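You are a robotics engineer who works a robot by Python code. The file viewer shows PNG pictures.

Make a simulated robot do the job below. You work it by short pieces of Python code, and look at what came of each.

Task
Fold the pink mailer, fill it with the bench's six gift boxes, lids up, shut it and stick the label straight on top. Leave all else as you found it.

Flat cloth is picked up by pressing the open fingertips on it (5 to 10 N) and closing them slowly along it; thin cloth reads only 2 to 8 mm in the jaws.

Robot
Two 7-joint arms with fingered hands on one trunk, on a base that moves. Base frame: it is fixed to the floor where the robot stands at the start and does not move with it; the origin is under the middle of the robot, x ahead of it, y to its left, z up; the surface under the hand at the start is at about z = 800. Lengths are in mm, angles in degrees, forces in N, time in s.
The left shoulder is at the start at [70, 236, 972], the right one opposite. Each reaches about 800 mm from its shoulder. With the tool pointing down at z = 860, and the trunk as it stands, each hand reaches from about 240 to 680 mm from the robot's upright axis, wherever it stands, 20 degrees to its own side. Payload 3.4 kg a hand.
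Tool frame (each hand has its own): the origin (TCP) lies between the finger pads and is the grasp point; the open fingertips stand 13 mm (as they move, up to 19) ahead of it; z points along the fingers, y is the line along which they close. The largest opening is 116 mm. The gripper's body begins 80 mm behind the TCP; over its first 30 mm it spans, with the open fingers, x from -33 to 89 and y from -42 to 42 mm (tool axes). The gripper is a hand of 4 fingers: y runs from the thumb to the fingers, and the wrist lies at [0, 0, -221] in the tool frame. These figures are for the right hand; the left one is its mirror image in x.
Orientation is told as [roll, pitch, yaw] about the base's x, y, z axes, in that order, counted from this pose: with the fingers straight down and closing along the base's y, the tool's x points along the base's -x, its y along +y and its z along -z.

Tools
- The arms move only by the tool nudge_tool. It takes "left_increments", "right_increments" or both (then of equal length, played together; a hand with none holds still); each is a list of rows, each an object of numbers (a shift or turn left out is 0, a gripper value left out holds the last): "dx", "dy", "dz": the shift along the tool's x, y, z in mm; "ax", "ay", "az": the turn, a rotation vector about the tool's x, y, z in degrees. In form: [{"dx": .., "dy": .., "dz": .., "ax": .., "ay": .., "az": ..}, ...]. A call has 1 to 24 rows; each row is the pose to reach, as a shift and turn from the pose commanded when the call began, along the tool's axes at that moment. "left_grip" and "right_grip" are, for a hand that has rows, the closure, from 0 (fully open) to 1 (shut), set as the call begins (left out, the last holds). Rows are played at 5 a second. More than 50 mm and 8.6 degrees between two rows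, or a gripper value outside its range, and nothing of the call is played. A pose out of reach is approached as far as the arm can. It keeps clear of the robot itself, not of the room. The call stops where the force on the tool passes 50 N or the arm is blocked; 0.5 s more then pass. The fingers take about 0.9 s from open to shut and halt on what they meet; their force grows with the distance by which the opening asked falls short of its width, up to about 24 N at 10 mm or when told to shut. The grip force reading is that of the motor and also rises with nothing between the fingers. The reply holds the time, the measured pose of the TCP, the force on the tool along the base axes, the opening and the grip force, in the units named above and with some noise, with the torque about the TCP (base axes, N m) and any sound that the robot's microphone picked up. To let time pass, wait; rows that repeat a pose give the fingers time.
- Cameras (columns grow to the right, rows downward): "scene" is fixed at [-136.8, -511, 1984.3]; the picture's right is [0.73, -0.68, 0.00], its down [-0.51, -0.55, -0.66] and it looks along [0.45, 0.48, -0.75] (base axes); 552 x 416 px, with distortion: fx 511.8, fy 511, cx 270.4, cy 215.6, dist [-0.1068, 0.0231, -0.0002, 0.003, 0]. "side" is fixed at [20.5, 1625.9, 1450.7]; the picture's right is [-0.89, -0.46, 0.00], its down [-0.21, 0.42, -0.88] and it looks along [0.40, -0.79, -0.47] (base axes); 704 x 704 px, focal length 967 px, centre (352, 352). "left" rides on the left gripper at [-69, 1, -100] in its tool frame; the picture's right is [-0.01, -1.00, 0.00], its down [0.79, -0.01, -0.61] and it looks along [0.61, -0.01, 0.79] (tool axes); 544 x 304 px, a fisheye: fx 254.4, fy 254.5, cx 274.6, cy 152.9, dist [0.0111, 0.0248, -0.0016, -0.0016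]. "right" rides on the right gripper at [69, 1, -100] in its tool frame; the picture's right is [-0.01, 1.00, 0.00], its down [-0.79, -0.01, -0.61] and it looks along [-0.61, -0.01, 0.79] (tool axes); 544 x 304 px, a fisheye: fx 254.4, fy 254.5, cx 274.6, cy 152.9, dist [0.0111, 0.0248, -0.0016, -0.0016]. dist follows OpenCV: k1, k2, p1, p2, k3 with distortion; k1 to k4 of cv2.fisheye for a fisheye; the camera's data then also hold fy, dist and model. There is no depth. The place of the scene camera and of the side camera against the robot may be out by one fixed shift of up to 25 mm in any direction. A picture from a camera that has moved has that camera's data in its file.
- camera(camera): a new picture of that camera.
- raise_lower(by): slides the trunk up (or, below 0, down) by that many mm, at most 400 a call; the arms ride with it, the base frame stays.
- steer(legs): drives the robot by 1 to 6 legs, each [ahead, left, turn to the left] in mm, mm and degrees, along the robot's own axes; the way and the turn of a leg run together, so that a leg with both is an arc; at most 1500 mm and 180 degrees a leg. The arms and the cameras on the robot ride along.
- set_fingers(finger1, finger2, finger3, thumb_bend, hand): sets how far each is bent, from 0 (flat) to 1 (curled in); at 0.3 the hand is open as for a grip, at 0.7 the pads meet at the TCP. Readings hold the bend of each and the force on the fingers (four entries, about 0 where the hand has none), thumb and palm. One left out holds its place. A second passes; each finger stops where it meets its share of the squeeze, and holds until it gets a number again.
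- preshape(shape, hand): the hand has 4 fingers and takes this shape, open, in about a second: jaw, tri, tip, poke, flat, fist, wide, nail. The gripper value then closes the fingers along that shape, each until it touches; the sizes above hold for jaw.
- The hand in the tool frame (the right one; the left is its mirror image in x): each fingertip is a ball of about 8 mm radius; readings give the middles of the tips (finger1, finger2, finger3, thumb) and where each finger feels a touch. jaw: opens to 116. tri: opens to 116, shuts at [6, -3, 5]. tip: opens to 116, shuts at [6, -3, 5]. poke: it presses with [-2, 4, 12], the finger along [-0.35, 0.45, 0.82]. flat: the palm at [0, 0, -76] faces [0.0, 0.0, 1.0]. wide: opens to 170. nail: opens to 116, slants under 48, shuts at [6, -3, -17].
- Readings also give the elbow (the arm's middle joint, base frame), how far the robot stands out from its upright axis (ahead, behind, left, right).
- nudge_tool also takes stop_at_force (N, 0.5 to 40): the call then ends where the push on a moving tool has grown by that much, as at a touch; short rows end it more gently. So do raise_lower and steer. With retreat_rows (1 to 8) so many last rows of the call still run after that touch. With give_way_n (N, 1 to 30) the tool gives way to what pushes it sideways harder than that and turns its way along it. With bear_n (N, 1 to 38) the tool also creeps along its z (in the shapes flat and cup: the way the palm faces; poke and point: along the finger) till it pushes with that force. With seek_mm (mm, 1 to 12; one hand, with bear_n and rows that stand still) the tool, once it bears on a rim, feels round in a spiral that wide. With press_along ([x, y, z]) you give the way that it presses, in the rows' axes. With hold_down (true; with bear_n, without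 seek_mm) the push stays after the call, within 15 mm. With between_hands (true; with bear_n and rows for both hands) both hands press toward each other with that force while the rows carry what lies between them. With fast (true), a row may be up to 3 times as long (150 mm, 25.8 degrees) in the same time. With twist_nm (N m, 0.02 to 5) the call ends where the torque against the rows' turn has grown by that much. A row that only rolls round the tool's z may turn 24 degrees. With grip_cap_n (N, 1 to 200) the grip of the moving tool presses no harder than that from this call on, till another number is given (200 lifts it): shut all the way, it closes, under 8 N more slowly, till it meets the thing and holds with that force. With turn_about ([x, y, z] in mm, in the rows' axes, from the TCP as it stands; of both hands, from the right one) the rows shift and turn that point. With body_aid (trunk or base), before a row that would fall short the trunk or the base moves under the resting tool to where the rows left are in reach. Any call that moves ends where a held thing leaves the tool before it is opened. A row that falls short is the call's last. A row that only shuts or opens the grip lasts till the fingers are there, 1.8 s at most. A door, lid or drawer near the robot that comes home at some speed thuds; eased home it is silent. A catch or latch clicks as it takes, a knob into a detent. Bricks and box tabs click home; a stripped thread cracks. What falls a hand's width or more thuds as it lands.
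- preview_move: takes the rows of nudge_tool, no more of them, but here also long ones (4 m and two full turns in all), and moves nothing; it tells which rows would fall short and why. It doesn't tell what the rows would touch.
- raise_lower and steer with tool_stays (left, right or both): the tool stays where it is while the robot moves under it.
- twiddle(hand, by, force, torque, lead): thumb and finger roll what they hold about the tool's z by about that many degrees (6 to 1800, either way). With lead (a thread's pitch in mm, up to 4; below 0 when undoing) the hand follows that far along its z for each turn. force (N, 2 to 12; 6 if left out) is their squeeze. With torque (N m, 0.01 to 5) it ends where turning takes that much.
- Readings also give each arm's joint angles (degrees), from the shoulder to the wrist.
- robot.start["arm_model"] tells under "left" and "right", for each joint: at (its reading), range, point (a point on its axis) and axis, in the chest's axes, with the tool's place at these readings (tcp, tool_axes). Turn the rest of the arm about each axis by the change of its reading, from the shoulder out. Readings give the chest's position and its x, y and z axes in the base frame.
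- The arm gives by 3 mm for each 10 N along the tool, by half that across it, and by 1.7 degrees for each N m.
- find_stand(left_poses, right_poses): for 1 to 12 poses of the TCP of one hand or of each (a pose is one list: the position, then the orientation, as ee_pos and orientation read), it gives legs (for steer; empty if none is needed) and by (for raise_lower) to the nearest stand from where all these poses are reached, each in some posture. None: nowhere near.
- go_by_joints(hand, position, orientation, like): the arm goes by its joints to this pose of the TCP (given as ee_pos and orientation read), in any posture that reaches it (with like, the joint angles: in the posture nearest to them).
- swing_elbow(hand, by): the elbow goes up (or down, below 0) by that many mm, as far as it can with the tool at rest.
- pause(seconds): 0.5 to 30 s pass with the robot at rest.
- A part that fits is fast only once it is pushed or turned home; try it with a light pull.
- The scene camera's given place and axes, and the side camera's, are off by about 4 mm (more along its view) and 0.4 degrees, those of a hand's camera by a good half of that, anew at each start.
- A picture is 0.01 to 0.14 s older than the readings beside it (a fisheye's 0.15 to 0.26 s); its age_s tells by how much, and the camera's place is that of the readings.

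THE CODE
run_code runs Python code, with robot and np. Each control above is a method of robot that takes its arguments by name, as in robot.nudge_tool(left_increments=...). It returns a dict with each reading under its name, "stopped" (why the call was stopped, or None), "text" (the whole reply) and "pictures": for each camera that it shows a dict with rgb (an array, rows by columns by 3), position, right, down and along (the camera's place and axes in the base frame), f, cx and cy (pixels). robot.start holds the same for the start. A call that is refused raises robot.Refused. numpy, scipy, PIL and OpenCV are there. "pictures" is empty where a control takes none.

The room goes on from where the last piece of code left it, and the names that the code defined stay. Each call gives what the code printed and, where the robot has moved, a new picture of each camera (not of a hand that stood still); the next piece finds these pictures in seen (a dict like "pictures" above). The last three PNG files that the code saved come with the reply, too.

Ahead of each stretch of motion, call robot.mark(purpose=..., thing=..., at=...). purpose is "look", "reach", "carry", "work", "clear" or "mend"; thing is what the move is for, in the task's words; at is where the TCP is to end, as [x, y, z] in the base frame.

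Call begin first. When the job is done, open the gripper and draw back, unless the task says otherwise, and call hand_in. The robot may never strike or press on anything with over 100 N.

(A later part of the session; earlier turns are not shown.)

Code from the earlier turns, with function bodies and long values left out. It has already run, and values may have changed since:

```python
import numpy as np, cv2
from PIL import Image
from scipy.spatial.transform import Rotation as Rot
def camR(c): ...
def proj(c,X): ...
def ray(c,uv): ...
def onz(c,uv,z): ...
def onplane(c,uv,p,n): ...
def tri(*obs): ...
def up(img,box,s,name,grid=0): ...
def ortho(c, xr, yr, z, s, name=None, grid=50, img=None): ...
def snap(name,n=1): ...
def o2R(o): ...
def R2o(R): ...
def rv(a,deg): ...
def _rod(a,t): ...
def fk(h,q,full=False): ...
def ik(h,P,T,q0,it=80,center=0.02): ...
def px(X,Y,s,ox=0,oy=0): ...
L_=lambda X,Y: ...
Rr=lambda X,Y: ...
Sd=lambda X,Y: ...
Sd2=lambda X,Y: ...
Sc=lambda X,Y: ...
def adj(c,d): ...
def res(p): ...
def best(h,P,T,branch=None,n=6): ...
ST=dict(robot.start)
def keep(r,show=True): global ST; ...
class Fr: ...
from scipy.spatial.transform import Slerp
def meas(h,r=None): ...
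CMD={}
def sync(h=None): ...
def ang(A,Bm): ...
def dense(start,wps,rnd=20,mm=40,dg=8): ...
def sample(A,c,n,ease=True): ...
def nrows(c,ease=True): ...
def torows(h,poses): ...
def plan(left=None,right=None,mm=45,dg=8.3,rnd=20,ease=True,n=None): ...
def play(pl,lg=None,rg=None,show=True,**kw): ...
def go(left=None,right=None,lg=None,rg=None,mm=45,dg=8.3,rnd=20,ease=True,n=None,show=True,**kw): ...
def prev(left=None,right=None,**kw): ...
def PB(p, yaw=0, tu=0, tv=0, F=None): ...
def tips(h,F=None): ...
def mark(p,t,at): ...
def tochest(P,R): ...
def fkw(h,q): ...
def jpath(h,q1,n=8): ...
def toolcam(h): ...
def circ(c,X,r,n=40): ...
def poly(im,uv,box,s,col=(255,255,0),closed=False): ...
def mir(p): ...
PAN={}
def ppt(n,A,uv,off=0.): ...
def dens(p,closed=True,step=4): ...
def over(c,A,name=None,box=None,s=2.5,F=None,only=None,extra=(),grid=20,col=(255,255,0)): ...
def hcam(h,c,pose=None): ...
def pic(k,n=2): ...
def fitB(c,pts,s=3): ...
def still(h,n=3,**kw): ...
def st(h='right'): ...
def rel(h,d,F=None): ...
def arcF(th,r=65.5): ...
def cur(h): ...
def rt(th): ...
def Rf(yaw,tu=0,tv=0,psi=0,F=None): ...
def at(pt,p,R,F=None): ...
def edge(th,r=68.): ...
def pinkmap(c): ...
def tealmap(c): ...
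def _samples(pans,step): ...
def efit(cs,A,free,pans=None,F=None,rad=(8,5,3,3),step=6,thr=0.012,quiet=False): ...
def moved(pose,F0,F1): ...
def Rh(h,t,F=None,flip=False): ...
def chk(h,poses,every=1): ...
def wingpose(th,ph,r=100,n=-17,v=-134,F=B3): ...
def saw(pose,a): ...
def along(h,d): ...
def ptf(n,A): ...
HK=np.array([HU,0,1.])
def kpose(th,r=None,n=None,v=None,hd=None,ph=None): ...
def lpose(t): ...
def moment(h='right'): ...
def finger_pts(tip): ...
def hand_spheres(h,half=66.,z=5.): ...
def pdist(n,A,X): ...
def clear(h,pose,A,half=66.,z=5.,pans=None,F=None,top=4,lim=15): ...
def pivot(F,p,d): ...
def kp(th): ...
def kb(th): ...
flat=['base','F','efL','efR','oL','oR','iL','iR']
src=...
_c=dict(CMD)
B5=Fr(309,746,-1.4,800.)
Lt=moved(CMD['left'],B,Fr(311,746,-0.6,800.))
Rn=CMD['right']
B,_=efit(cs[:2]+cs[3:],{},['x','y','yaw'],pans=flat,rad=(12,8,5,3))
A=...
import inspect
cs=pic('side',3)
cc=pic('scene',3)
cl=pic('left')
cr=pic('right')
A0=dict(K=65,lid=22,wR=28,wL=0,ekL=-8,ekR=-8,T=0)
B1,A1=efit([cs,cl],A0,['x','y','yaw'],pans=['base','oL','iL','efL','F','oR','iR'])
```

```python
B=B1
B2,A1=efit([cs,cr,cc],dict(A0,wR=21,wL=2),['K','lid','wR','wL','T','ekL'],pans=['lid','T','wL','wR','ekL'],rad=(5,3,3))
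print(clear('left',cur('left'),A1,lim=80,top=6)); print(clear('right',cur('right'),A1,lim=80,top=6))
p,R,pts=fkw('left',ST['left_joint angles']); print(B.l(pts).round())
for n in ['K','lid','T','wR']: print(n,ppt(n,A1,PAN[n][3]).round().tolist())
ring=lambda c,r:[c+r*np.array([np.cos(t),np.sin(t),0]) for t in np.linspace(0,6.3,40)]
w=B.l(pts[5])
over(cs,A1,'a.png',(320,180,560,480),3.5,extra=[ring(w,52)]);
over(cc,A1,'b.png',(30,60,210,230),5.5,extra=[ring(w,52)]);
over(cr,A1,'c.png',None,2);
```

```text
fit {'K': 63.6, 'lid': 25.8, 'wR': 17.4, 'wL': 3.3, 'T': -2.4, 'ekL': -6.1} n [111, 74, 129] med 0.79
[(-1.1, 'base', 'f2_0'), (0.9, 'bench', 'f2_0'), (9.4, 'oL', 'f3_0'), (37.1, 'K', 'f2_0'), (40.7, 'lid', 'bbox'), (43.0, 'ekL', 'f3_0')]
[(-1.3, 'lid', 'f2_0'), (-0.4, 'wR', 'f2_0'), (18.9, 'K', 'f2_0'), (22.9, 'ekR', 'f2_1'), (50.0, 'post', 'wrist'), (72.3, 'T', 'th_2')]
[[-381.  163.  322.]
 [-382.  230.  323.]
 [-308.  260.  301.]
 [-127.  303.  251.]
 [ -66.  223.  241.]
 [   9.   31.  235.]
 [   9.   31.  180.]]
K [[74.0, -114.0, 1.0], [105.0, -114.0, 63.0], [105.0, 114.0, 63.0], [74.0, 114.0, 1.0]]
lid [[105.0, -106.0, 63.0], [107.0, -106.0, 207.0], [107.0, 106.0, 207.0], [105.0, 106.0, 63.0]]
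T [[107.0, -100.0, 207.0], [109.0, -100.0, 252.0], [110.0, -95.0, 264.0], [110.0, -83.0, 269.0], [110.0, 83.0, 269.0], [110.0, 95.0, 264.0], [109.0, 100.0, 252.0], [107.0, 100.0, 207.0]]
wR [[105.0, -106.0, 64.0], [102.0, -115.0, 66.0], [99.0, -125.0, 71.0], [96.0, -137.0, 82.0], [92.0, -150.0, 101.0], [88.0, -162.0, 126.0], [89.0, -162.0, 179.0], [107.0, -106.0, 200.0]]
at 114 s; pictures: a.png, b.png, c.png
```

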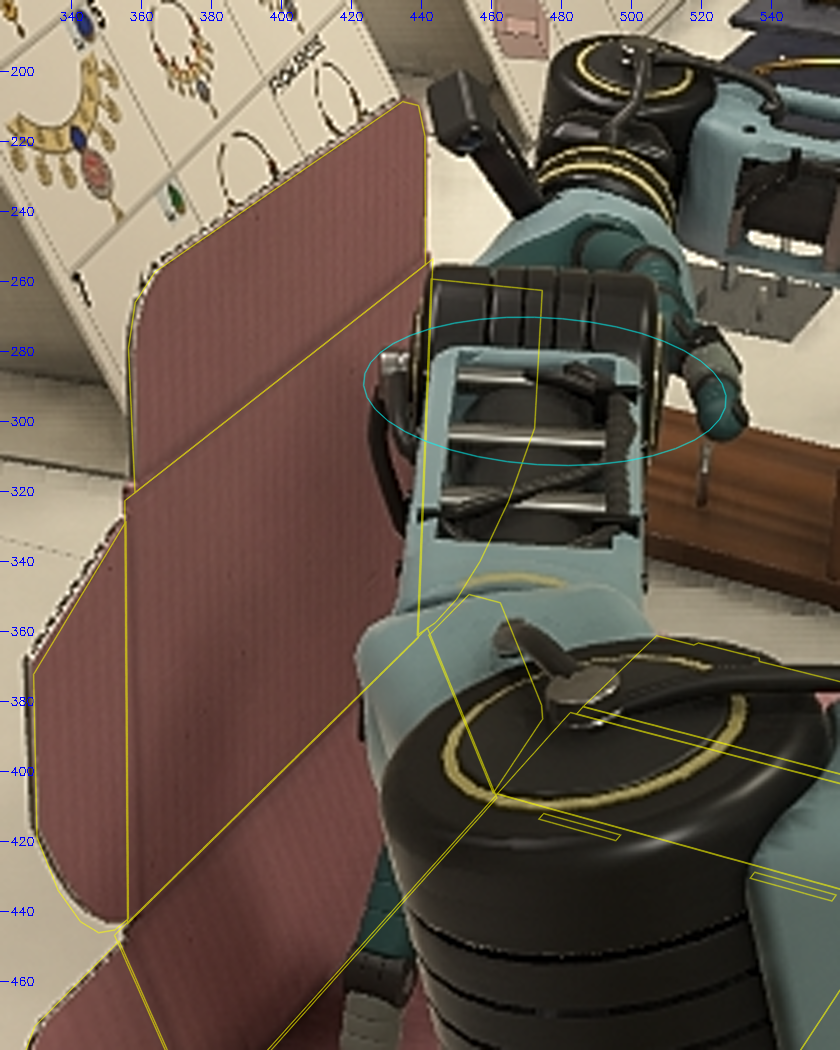

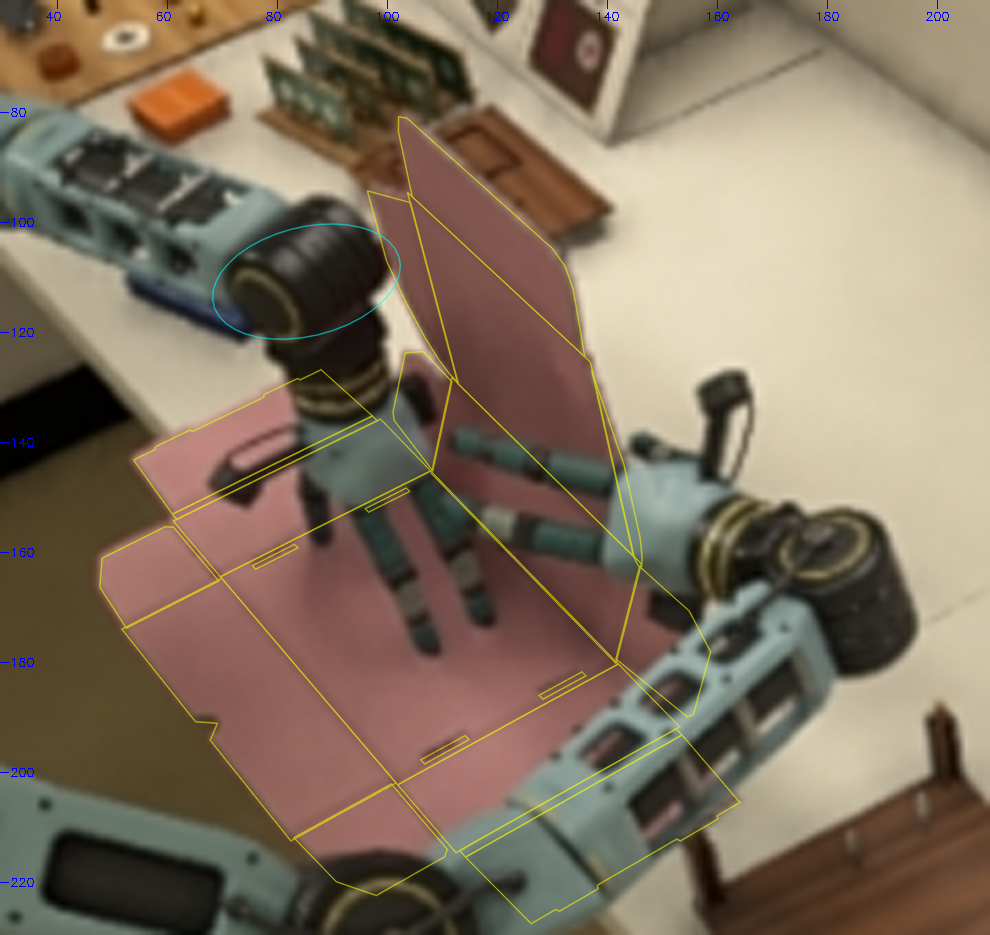

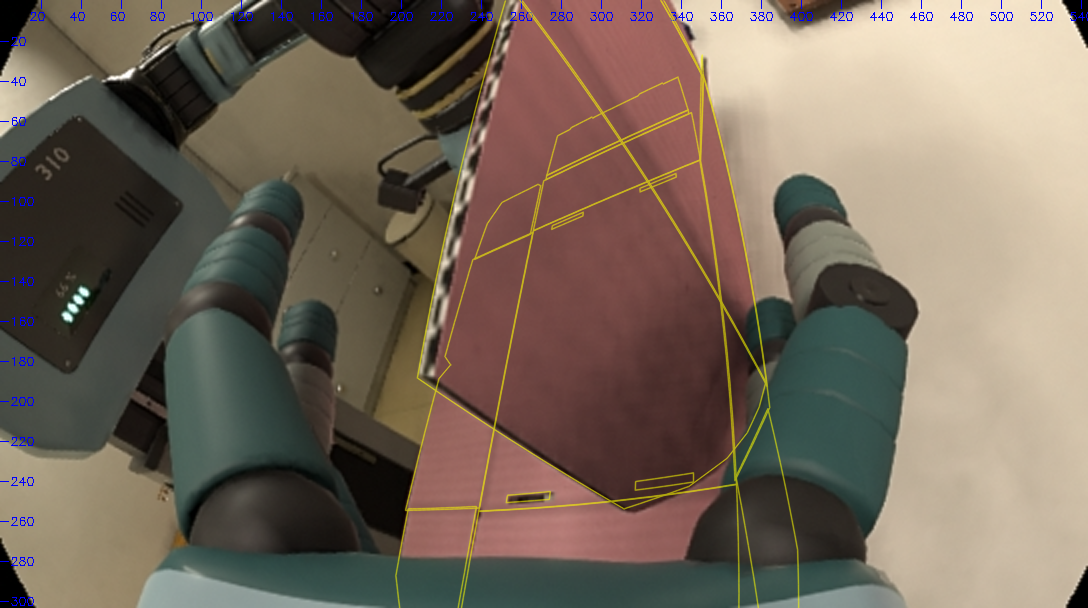

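```python
r=keep(robot.pause(seconds=6)); print(ST['right_finger forces'],ST['left_finger forces'])
cs2=pic('side',3); cr2=pic('right'); cc2=pic('scene',3)
_,A2=efit([cs2,cr2,cc2],A1,['K','lid','wR','wL','T','ekL'],pans=['lid','T','wL','wR','ekL'],rad=(4,3,3))
d=np.abs(cs2['rgb'].astype(float)-cs['rgb']).sum(2)
up(np.dstack([np.clip(d*2,0,255)]*3).astype(np.uint8),(280,180,640,660),2,'a.png');
```

```text
t=120.2 stop=None
  l pos [317.8, 777.7, 813.6] ori [-0.1, -0.1, 179.4] F [-4.1, 0.4, 15.1] w 116.3 gf 0.2
  r pos [370.4, 634.6, 943.9] ori [-76.3, 54.7, -157.1] F [0.9, 0.3, -0.1] w 115.8 gf 0.0
[0.1, 0.0, 0.0, 0.0, 0.0, 0.0] [2.6, 3.8, 3.4, 0.0, 4.8, 0.0]
fit {'K': 63.7, 'lid': 25.7, 'wR': 17.8, 'wL': 3.1, 'T': -2.4, 'ekL': -5.7} n [117, 77, 129] med 0.99
at 120 s; pictures: scene, side, a.png
```

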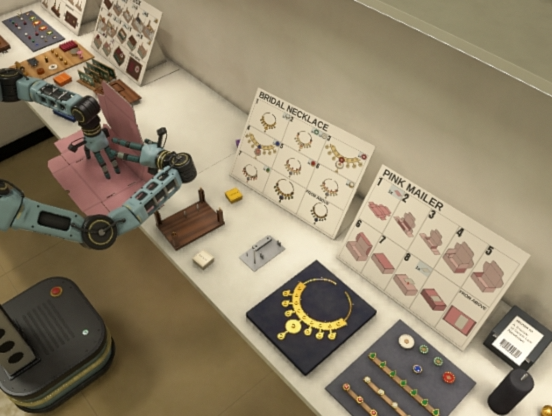

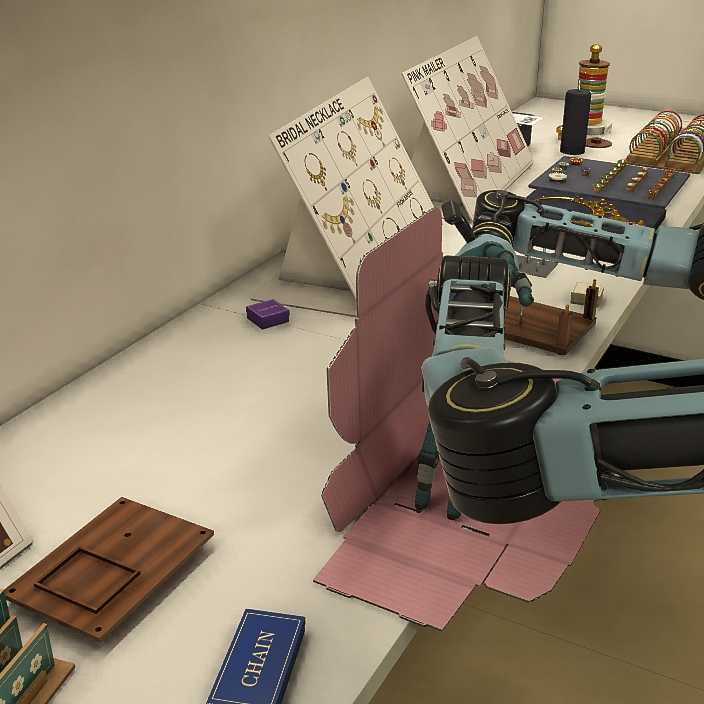

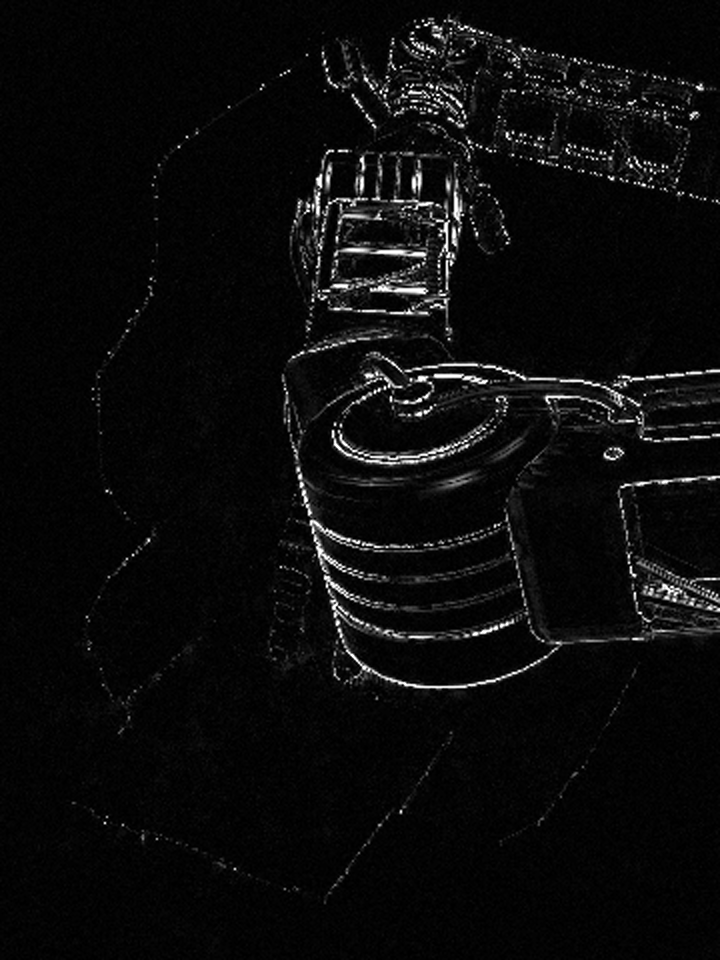

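```python
A=dict(K=63.7,lid=25.7,wR=17.5,wL=3,T=-2,ekL=-6,ekR=-6)
thb=np.array([19,-66,5.]); f3=np.array([-19,-66,5.]); f1=np.array([19,66,5.]); f2=np.array([-19,66,5.])
print('z now',(B.R.T@CMD['right'][1][:,2]).round(2),'tips',tips('right'))
def wrench(K,tot,v2=-103,dv=20,skew=0,back=0.,s2=0.,gap=0.):
    Aa=dict(A,K=K,lid=tot-K); hg=ppt('K',Aa,(143.5,0)); t=np.radians(tot); k=np.radians(K)
    al=np.array([np.cos(t),0,np.sin(t)]); nb=np.array([np.sin(t),0,-np.cos(t)]); nk=np.array([np.sin(k),0,-np.cos(k)])
    bis=(nb+nk)/np.linalg.norm(nb+nk); d=9/(bis@nb) if tot<K else 9
    p2=hg+bis*(d+back)+al*s2; p2[1]=v2
    L=np.linalg.norm(thb-f2); off=(p2-hg)@nb+9.5+gap; s=np.sqrt(L*L-off*off-dv*dv)
    pt=p2+al*s-nb*off+[0,dv,0]
    a=(pt-p2)/L; zh=np.array([skew,1,0.]); z=zh-a*(a@zh); z/=np.linalg.norm(z)
    at_=(thb-f2)/L; zt=np.array([0,0,1.])
    R=np.array([a,z,np.cross(a,z)]).T@np.array([at_,zt,np.cross(at_,zt)])
    return (B.w(p2)-B.R@R@f2,B.R@R),Aa
for K,tot in [(66,88),(72,70),(78,55),(82,42)]:
    P,Aa=wrench(K,tot,dv=24); Aa['wR']=0; Aa['ekR']=0
    print(K,tot,B.l(P[0]).round(),(B.R.T@P[1][:,2]).round(2),clear('right',P,Aa,top=6,lim=25))
W=[wrench(66,88,dv=24,gap=25)[0]]+[wrench(K,t,dv=24)[0] for K,t in [(67,86),(72,70),(78,55),(82,42)]]
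pl=plan(right=W,mm=30,dg=7); chk('right',pl['right'],2); prev(right=W,mm=30,dg=7);
```

```text
z now [-0.24  0.96 -0.14] tips [[ 130.5  -90.9  122.4]
 [ 111.6 -101.5   91.6]
 [   3.3 -117.7  164.8]
 [  23.1 -107.3  195.5]]
66 88 [104. -96. 130.] [ 0.02  0.98 -0.17] [(-10.2, 'wR', 'th_11'), (-0.7, 'K', 'f2_2'), (0.0, 'lid', 'f2_0'), (0.6, 'ekR', 'f2_2'), (3.7, 'T', 'th_3')]
72 70 [119. -96. 131.] [-0.04  0.98 -0.17] [(-9.5, 'wR', 'th_12'), (-0.3, 'K', 'f2_1'), (0.0, 'lid', 'f2_0'), (0.6, 'ekR', 'f2_2'), (2.5, 'T', 'th_3')]
78 55 [129. -96. 126.] [-0.08  0.98 -0.16] [(-8.4, 'wR', 'th_12'), (0.0, 'K', 'f2_0'), (0.0, 'lid', 'f2_0'), (0.7, 'ekR', 'f2_2'), (1.6, 'T', 'th_3'), (31.7, 'post', 'wrist')]
82 42 [137. -96. 117.] [-0.11  0.98 -0.13] [(-7.2, 'wR', 'th_12'), (0.0, 'K', 'f2_0'), (0.0, 'lid', 'f2_0'), (1.0, 'T', 'th_3'), (1.0, 'ekR', 'f2_2'), (16.5, 'post', 'wrist')]
0 [  44   30  -31   64  -56   91 -137] err 0.0 marg 24 elbow [-184. -364.  163.] wrist [ 118. -323.  171.]
2 [  40   34  -32   71  -54   80 -125] err 0.0 marg 35 elbow [-201. -379.  156.] wrist [  98. -320.  165.]
4 [  38   36  -34   76  -55   71 -112] err 0.0 marg 44 elbow [-211. -389.  155.] wrist [  85. -314.  165.]
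6 [  44   35  -38   69  -53   74 -101] err 0.0 marg 41 elbow [-192. -381.  168.] wrist [ 106. -314.  169.]
8 [ 50  33 -44  61 -49  77 -91] err 0.0 marg 38 elbow [-173. -371.  183.] wrist [ 126. -314.  168.]
10 [ 55  30 -49  51 -45  81 -83] err 0.0 marg 34 elbow [-156. -356.  196.] wrist [ 143. -314.  162.]
12 [ 60  26 -55  39 -40  86 -76] err 0.0 marg 29 elbow [-140. -335.  208.] wrist [ 158. -314.  150.]
13 [ 62  24 -57  35 -39  88 -75] err 0.0 marg 27 elbow [-136. -328.  212.] wrist [ 162. -314.  147.]
14 rows; every row is in reach
right fingertips at the last pose, as now bent (base frame): [[425.0, 641.0, 852.0], [391.0, 640.0, 867.0], [444.0, 661.0, 986.0], [479.0, 661.0, 971.0]]
at 120 s; pictures: scene, side
```

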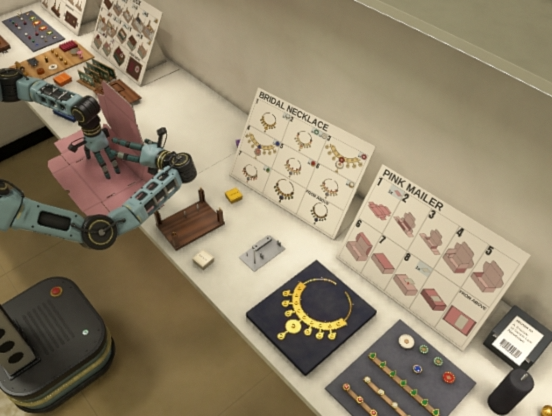

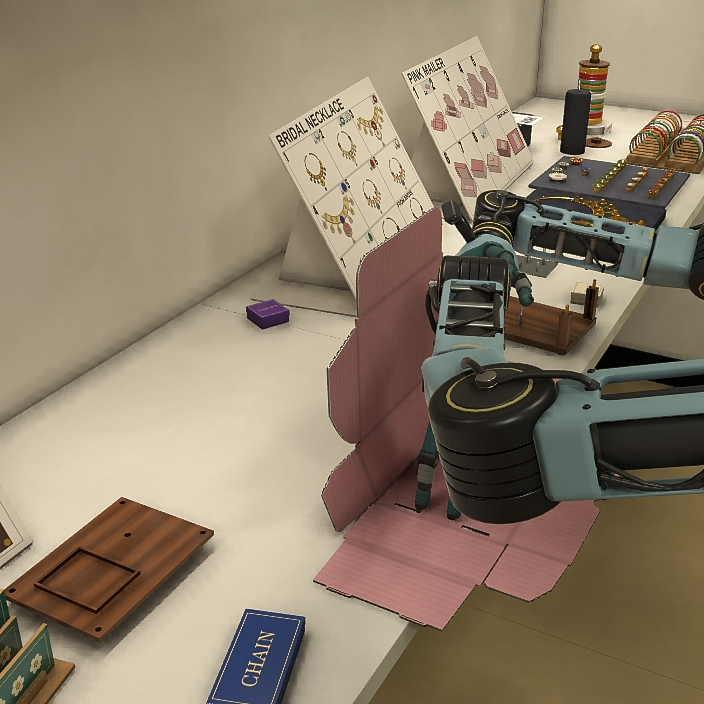

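```python
W=[wrench(66,88,dv=24,gap=22)[0]]+[wrench(K,t,dv=24)[0] for K,t in [(67,86),(72,70),(78,55),(81,47)]]
mark('work','lid of the pink mailer',W[-1][0])
pl=plan(right=W,mm=30,dg=7); n=len(pl['right']); L1=rel('left',[0,0,-3.])
pl['left']=[(CMD['left'][0]+(L1[0]-CMD['left'][0])*min(1,(i+1)/3),L1[1]) for i in range(n)]
play(pl); st('right'); st('left')
cs=pic('side',3); cr=pic('right'); cl=pic('left'); cc=pic('scene',3)
B1,_=efit([cs,cl],A,['x','y','yaw'],pans=['base','oL','iL','efL','F','oR','iR'])
_,A2=efit([cs,cc],dict(A,K=72,lid=-15,wR=-5),['K','lid','wR','T'],pans=['lid','T','wL','wR','ekL'],F=B1,rad=(12,8,4,3))
over(cs,A2,'a.png',(200,180,640,660),2,F=B1);
```

```text
t=123.4 stop=None
  l pos [318.5, 777.8, 812.9] ori [0.0, 0.0, 179.3] F [-3.3, 1.8, 21.6] w 116.0 gf 0.1
  r pos [434.8, 644.6, 921.8] ori [-81.0, -18.5, -179.6] F [4.2, -4.2, -6.5] w 115.8 gf 0.1
   right tcp [132.1 -96.1 121.8] cmd [133.2 -95.9 121. ] F [ 4.4 -4.  -6.5] ff [0.1, 9.8, 0.1, 0.0, 2.5, 0.0] 
   tips [[130.0, -101.4, 53.7], [92.9, -104.6, 63.3], [133.8, -81.9, 189.0], [169.5, -79.6, 177.2]]
   left tcp [10.7 32.5 12.9] cmd [ 9.9 33.1  6.7] F [-3.4  1.7 21.6] ff [5.3, 5.5, 5.8, 0.0, 4.8, 0.1] 
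   tips [[-6.1, -33.6, 7.5], [31.8, -33.3, 7.8], [27.9, 98.3, 8.7], [-9.5, 97.5, 8.3]]
fit {'x': 306.4, 'y': 745.9, 'yaw': -2.2} n [99, 52] med 0.59
fit {'K': 80.3, 'lid': -19.0, 'wR': 2.7, 'T': -27.7} n [83, 105] med 0.53
at 123 s; pictures: scene, right, side, a.png
```

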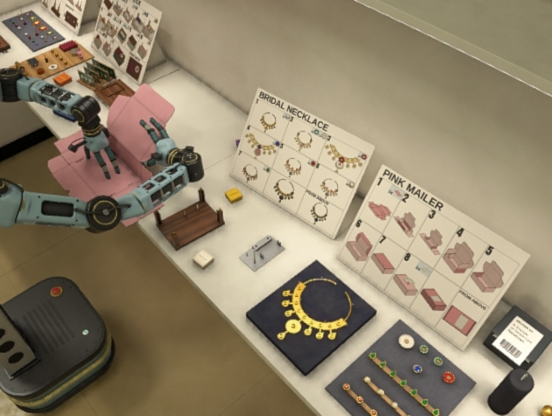

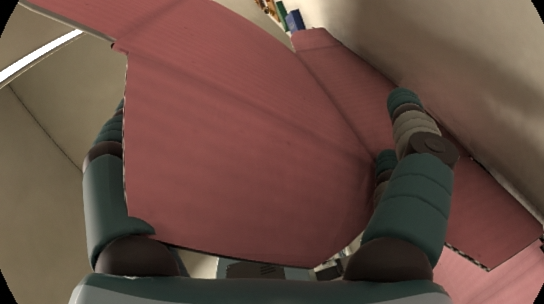

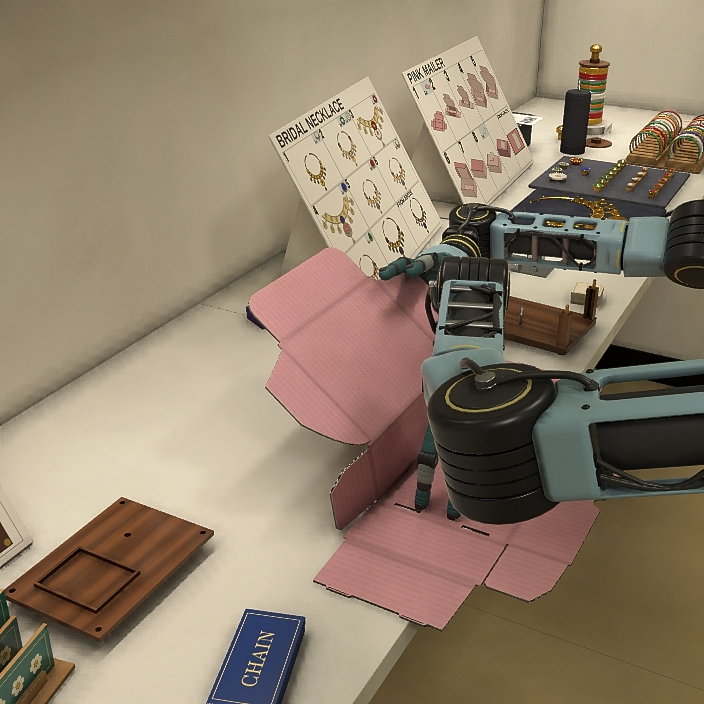

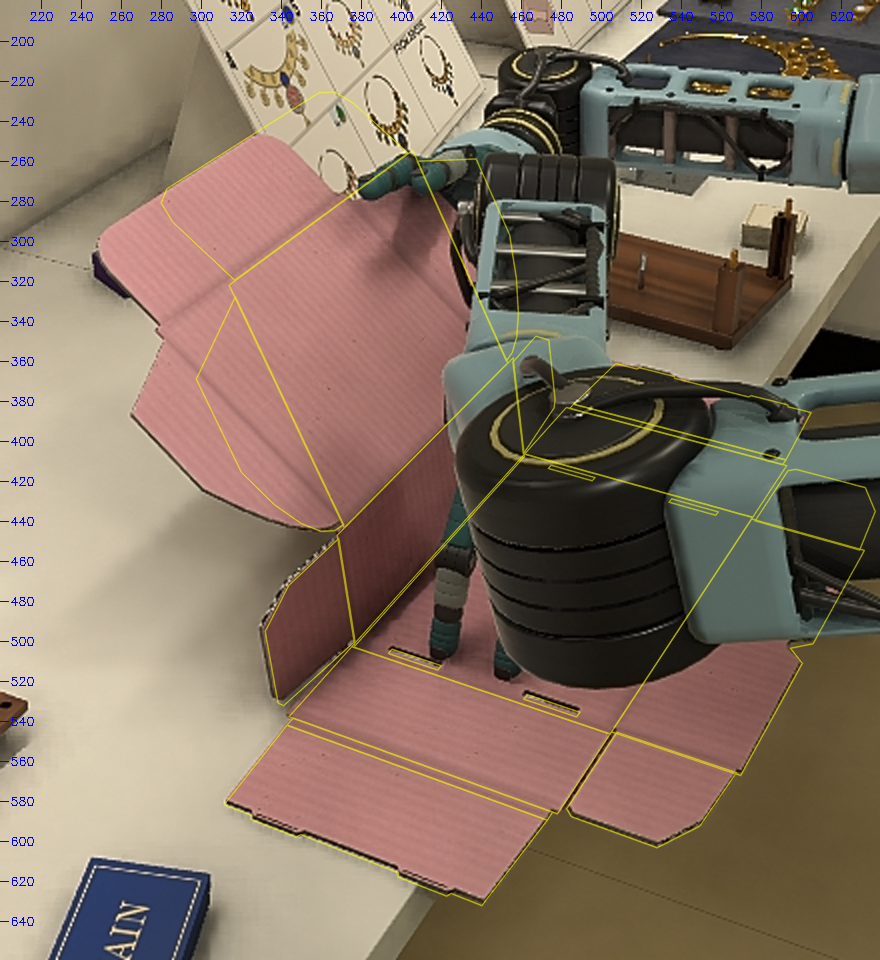

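```python
_,A2=efit([cs,cc],dict(A,K=80,lid=-37,wR=-10),['K','lid','wR','T','wL'],pans=['lid','T','wL','wR','ekL'],rad=(6,4,3))
def earp(n,th,h=32,r=52,Aw=None,off=9):
    Aa=dict(Aw or A); Aa[n]=th; su=1 if n[1]=='k' else -1; sv=1 if n[2]=='L' else -1
    return ppt(n,Aa,(su*(74.5+h),sv*(113+r)),-off)
Wa=[wrench(72,54,dv=24)[0],wrench(64,58,dv=24,back=4,gap=14)[0]]
Re=Rh(90,74)
P3=at(f1,earp('ekR',-6,h=40,r=92,off=14),Re)
Pm=(Wa[-1][0]+B.R@[-8,-72,8],Slerp([0,1],Rot.from_matrix([Wa[-1][1],Re]))(.35).as_matrix())
W=Wa+[Pm,P3]
pl=plan(right=W,mm=35,dg=8,rnd=15)
for Aa in [dict(A,lid=-20,wR=0),dict(A,lid=-5,wR=5)]:
    print([ (i,clear('right',p,Aa,top=1,lim=12)) for i,p in enumerate(pl['right']) if i>2])
chk('right',pl['right'],3)
```

```text
fit {'K': 79.6, 'lid': -42.4, 'wR': 100.4, 'T': 3.9, 'wL': 0.8} n [134, 122] med 0.49
[(3, [(-2.0, 'ekR', 'f2_0')]), (4, [(4.2, 'ekR', 'f2_0')]), (5, [(10.8, 'ekR', 'f2_0')]), (6, [])]
[(3, [(-2.0, 'ekR', 'f2_0')]), (4, [(4.2, 'ekR', 'f2_0')]), (5, [(10.8, 'ekR', 'f2_0')]), (6, [])]
0 [ 56  24 -42  42 -52  87 -78] err 0.0 marg 28 elbow [-147. -333.  195.] wrist [ 155. -314.  155.]
3 [ 55  33 -46  50 -47  85 -91] err 0.0 marg 30 elbow [-164. -372.  200.] wrist [ 139. -356.  169.]
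6 [ 48  46 -49  63 -43  80 -94] err 0.0 marg 35 elbow [-206. -423.  199.] wrist [  94. -402.  152.]
at 123 s; pictures: none, as the robot has not moved
```

```python
mark('reach','rear right ear of the pink mailer',P3[0])
play(plan(right=W,mm=30,dg=7,rnd=15)); st('right')
def look(A0,free,pans,cams=('side','scene','right','left'),rad=(8,5,3,3),fitB=True):
    global cs,cc,cr,cl,B
    cs=pic('side',3); cr=pic('right'); cl=pic('left'); cc=pic('scene',3)
    C=dict(side=cs,scene=cc,right=cr,left=cl)
    _,A_=efit([C[k] for k in cams],A0,free,pans=pans,rad=rad); return A_
A2=look(dict(A,lid=-20,wR=0,K=66),['K','lid','T','wL'],['lid','T','wL','ekL'],cams=('side','scene'),rad=(14,8,4,3))
over(cs,A2,'a.png',(200,180,640,660),2); over(cr,A2,'b.png',None,2);
```

```text
t=125.6 stop=None
  l pos [318.6, 777.9, 813.0] ori [-0.1, 0.0, 179.4] F [-1.6, -0.3, 21.0] w 115.8 gf 0.0
  r pos [388.2, 553.3, 892.3] ori [-74.1, 0.1, 177.7] F [-0.6, -0.4, -0.2] w 114.8 gf 0.0
   right tcp [  89.1 -189.1   92.3] cmd [  94.3 -189.6   91.3] F [-0.6 -0.4 -0.2] ff [0.1, 0.1, 0.0, 0.0, 0.0, 0.0] 
   tips [[108.6, -202.1, 28.1], [70.4, -203.4, 27.2], [69.9, -167.4, 154.6], [108.0, -166.1, 154.5]]
fit {'K': 64.3, 'lid': -12.1, 'T': 0.7, 'wL': 3.2} n [116, 120] med 0.5
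at 126 s; pictures: scene, right, side, a.png, b.png
```

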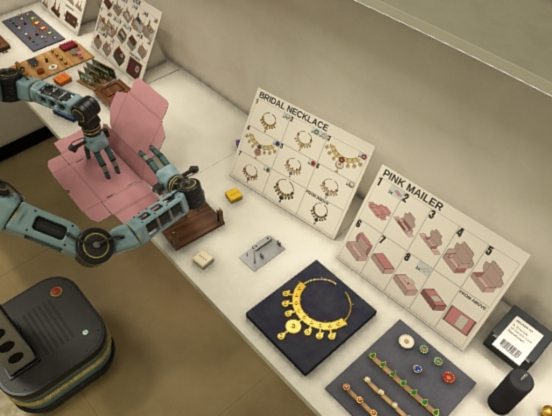

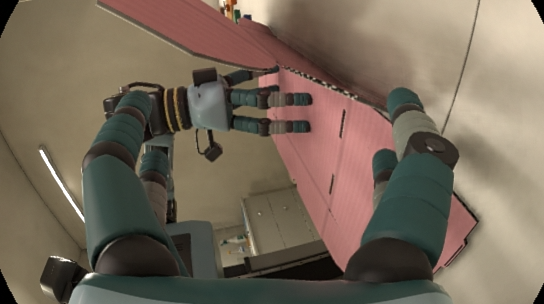

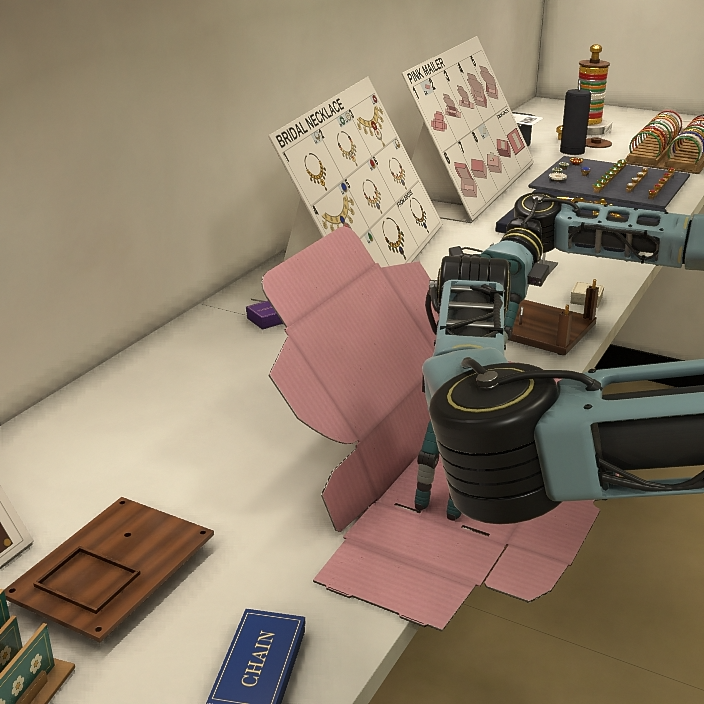

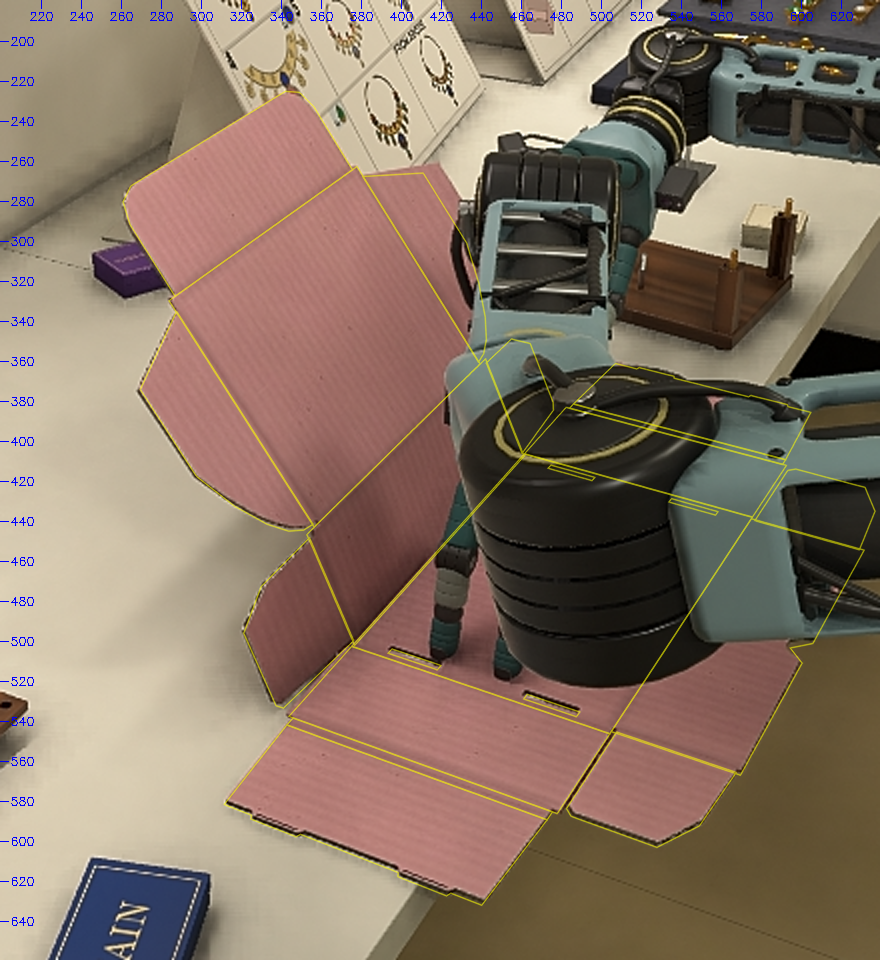

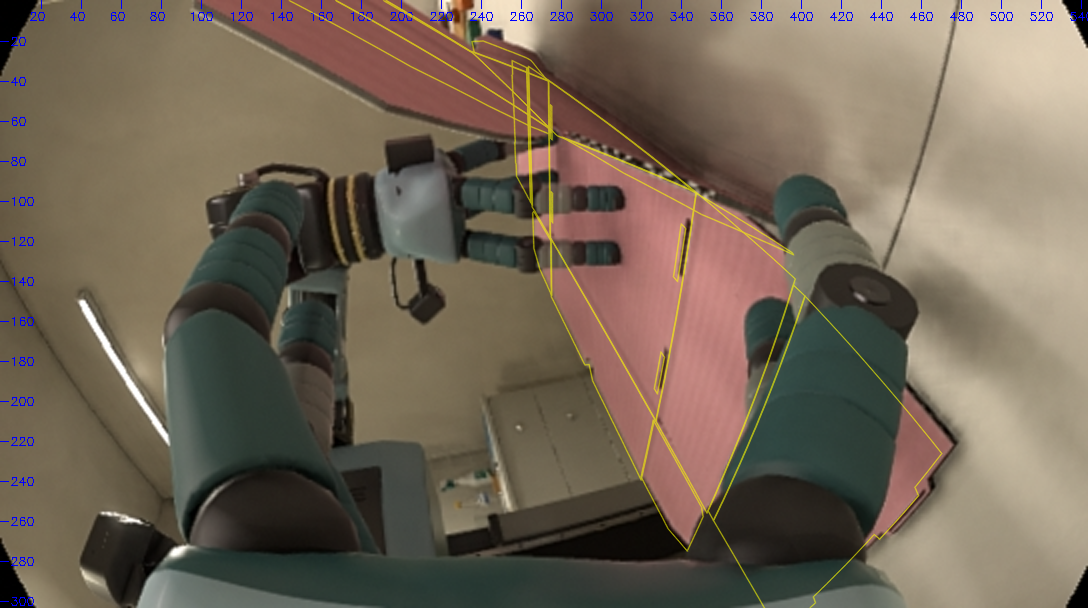

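```python
sync('right'); A=dict(A2,wR=12,ekR=-10); cr=pic('right')
_,A=efit([cr,cc],A,['ekR','wR'],pans=['ekR','wR'],rad=(8,5,3)); over(cr,A,'b.png',None,2)
Re=Rh(90,74)
W=[at(f1,earp('ekR',-10,h=37,r=66,off=13),Re),at(f1,earp('ekR',-4,h=33,r=52,off=10),Re)]
for th,h in [(15,32),(35,31),(55,30),(75,28),(95,26),(115,24),(135,22),(155,21)]: W.append(at(f1,earp('ekR',th,h=h,r=52),Re))
for th,p in zip([-10,-4,15,35,55,75,95,115,135,155],W):
    print(th,B.l(p[0]+p[1]@f1).round(),clear('right',p,dict(A,ekR=th),top=3,lim=14))
def hh(pl,pr,hl=66,hr=66):
    a,na=hand_spheres('left',hl); b,nb=hand_spheres('right',hr); X=a[:,:3]@pl[1].T+pl[0]; Y=b[:,:3]@pr[1].T+pr[0]
    d=np.linalg.norm(X[:,None]-Y[None],axis=2)-a[:,3,None]-b[None,:,3]; i,j=np.unravel_index(d.argmin(),d.shape); return round(float(d.min()),1),na[i],nb[j]
print(hh(cur('left'),W[-1]))
pl=plan(right=W,mm=25,dg=8,rnd=5); chk('right',pl['right'],3)
```

```text
fit {'ekR': -5.4, 'wR': 15.6} n [39, 42] med 0.99
-10 [ 112. -176.   24.] [(2.1, 'ekR', 'f1_1'), (13.8, 'oR', 'f2_0')]
-4 [ 101. -164.   25.] [(-3.4, 'ekR', 'f1_3')]
15 [  84. -166.   32.] [(0.0, 'ekR', 'f1_0')]
35 [  68. -161.   39.] [(-0.0, 'ekR', 'f1_0')]
55 [  54. -150.   44.] [(0.0, 'ekR', 'f1_0')]
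75 [  43. -135.   47.] [(-0.0, 'ekR', 'f1_0')]
95 [  38. -117.   47.] [(-0.0, 'ekR', 'f1_0')]
115 [ 39. -99.  45.] [(-0.0, 'ekR', 'f1_0')]
135 [ 45. -83.  40.] [(0.0, 'ekR', 'f1_0'), (13.6, 'wR', 'cam')]
155 [ 56. -70.  33.] [(-0.7, 'wR', 'cam'), (-0.0, 'ekR', 'f1_0')]
(21.7, 'ring', 'f3_0')
0 [ 41  42 -37  65 -53  82 -89] err 0.0 marg 33 elbow [-212. -409.  176.] wrist [  91. -389.  151.]
3 [ 34  51 -39  87 -49  70 -84] err 0.0 marg 45 elbow [-249. -442.  181.] wrist [  43. -356.  167.]
6 [ 34  50 -43  96 -52  59 -78] err 0.0 marg 48 elbow [-247. -436.  175.] wrist [  22. -293.  169.]
8 [ 37  45 -46  92 -55  59 -78] err 0.0 marg 52 elbow [-229. -416.  167.] wrist [  37. -269.  159.]
at 126 s; pictures: b.png
```

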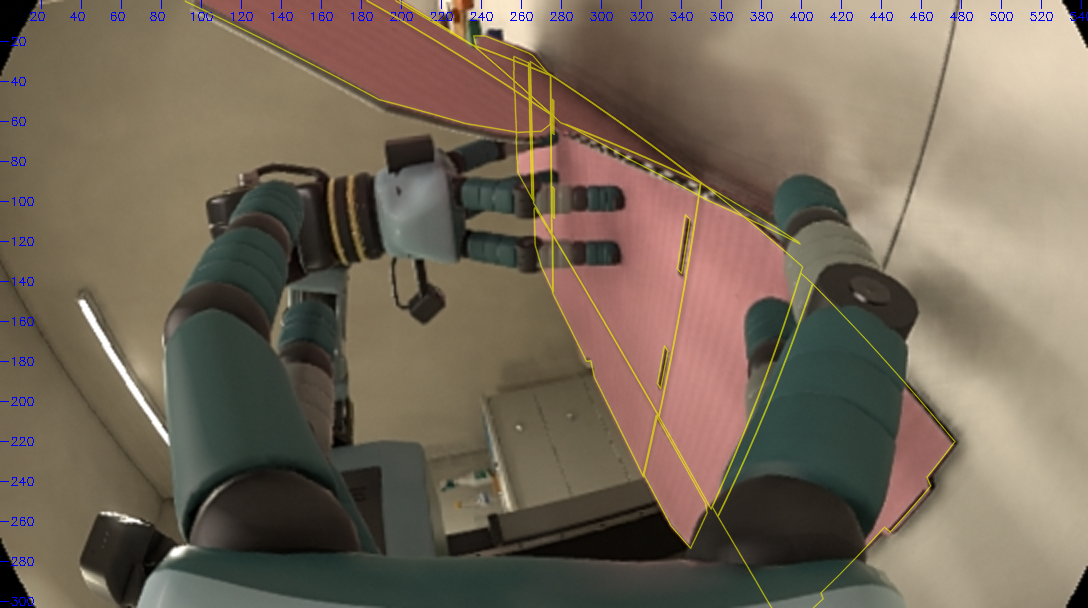

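```python
W=[at(f1,earp('ekR',-8,h=36,r=64,off=13),Re),at(f1,earp('ekR',-2,h=33,r=52,off=10),Re)]
for th,h,hd in [(15,32,90),(35,31,89),(55,30,87),(75,28,85),(95,26,83),(115,24,81),(135,22,79),(158,21,78)]: W.append(at(f1,earp('ekR',th,h=h,r=51),Rh(hd,74)))
print(clear('right',W[-1],dict(A,ekR=158),top=3,lim=20),hh(cur('left'),W[-1]))
mark('work','rear right ear of the pink mailer',W[-1][0])
go(right=W,mm=22,rnd=5); st('right')
cs=pic('side',3); cr=pic('right'); cl=pic('left'); cc=pic('scene',3)
over(cr,dict(A,ekR=155),'b.png',None,2,only=['base','K','ekR','oR']); over(cl,dict(A,ekR=155),'c.png',None,2,only=['base','K','ekR','oR']);
```

```text
[(0.0, 'ekR', 'f1_0'), (14.4, 'wR', 'cam'), (18.4, 'K', 'f1_0')] (13.6, 'f2_4', 'f2_0')
t=128.1 stop=None
  l pos [318.7, 778.0, 813.1] ori [0.0, 0.0, 179.4] F [-2.5, 1.0, 20.9] w 115.7 gf 0.1
  r pos [347.9, 692.9, 897.0] ori [-73.9, 0.0, 166.0] F [-0.2, 0.2, 0.2] w 114.3 gf 0.1
   right tcp [ 43.4 -51.2  97. ] cmd [ 43.1 -52.   96.6] F [-0.2  0.2  0.2] ff [0.6, 0.1, 0.0, 0.0, 0.1, 0.1] 
   tips [[60.0, -68.1, 32.9], [22.0, -61.6, 32.0], [29.1, -25.9, 159.3], [66.7, -32.3, 159.1]]
at 128 s; pictures: scene, right, side, b.png, c.png
```

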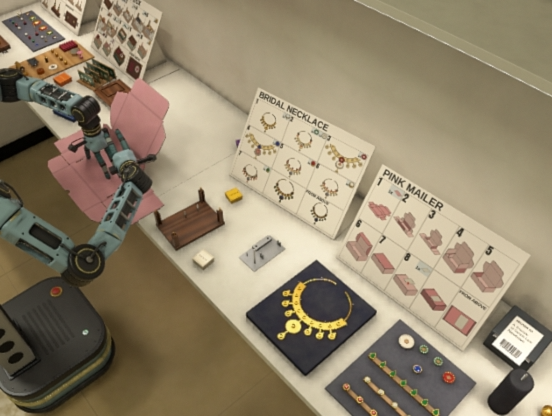

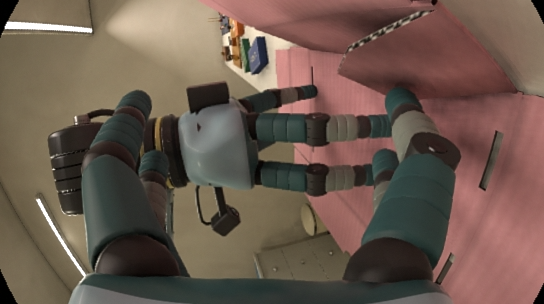

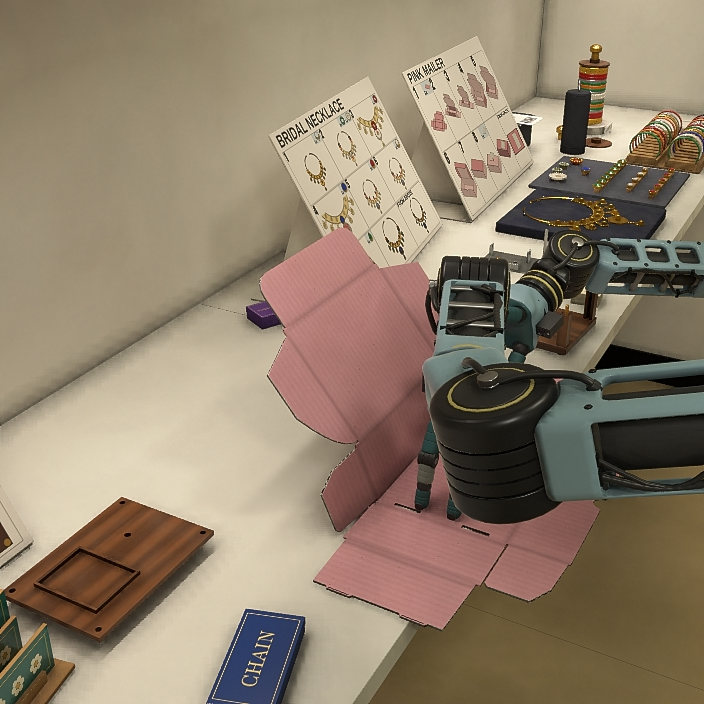

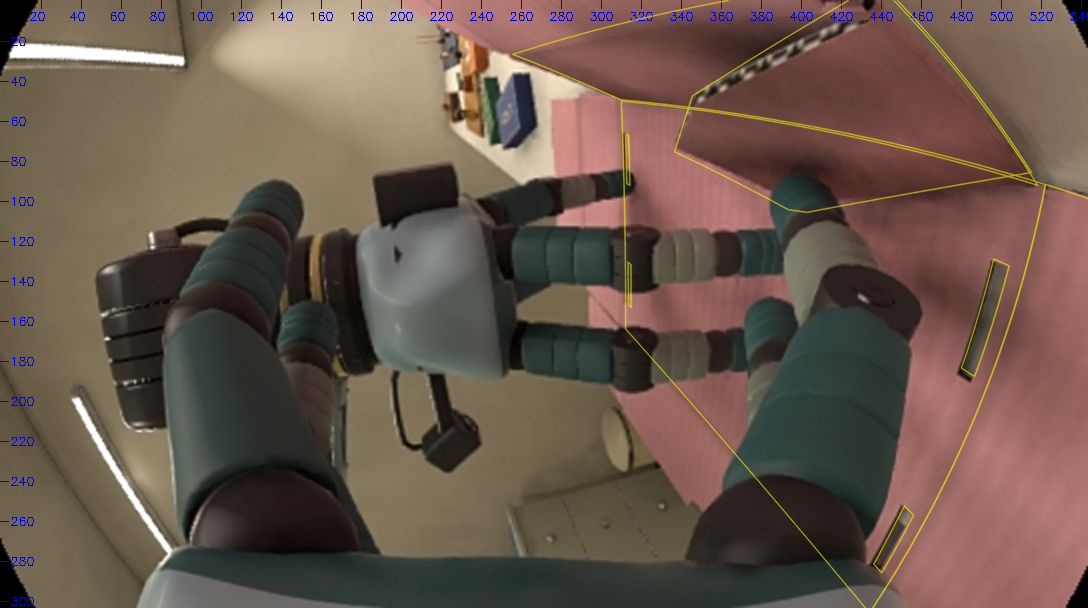

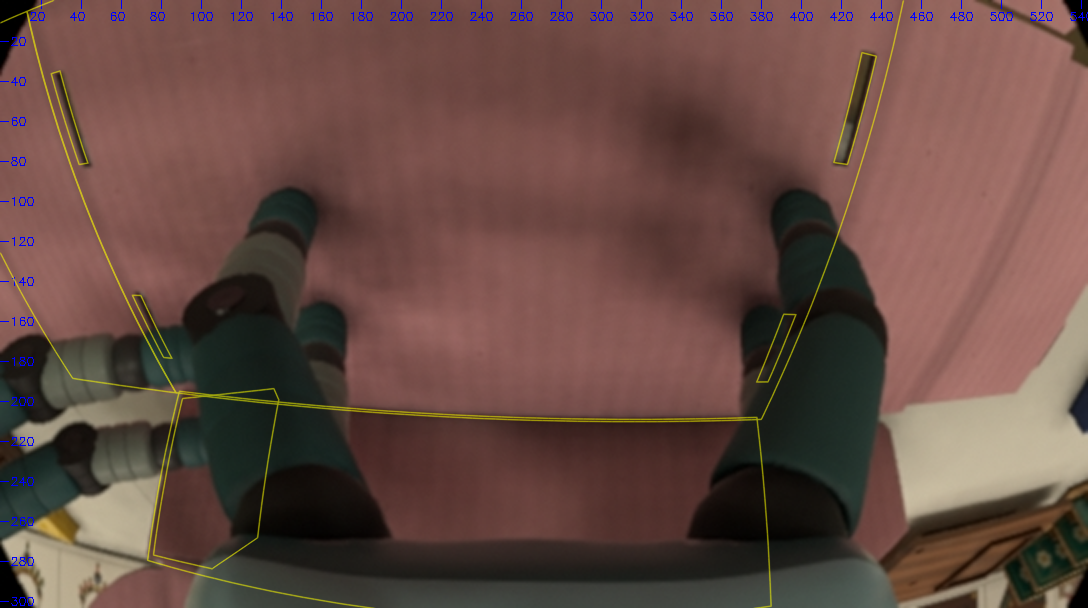

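```python
W=[at(f1,earp('ekR',125,h=24,r=53),Rh(76,74)),at(f1,earp('ekR',95,h=26,r=58),Rh(72,73)),at(f1,[15,-150,48],Rh(66,72))]
mark('clear','rear right ear of the pink mailer',W[-1][0])
go(right=W,mm=30,rnd=10); st('right')
cs=pic('side',3); cr=pic('right'); cl=pic('left'); cc=pic('scene',3)
over(cr,dict(A,ekR=90),'b.png',None,2,only=['base','K','ekR','oR']); over(cl,dict(A,ekR=90),'c.png',None,2,only=['base','K','ekR','oR']);
```

```text
t=129.4 stop=None
  l pos [318.7, 778.0, 813.0] ori [0.1, -0.1, 179.3] F [-1.5, 1.3, 21.0] w 115.7 gf 0.1
  r pos [305.8, 615.2, 914.1] ori [-72.1, 0.0, 154.1] F [-0.5, -0.8, 0.2] w 115.2 gf 0.0
   right tcp [   4.3 -130.5  114.1] cmd [   4.  -128.   112.3] F [-0.5 -0.8  0.2] ff [0.0, 0.1, 0.1, 0.1, 0.1, 0.1] 
   tips [[15.4, -152.1, 49.5], [-19.5, -138.1, 49.6], [-3.6, -101.0, 175.6], [31.9, -115.0, 175.4]]
at 129 s; pictures: scene, right, side, b.png, c.png
```

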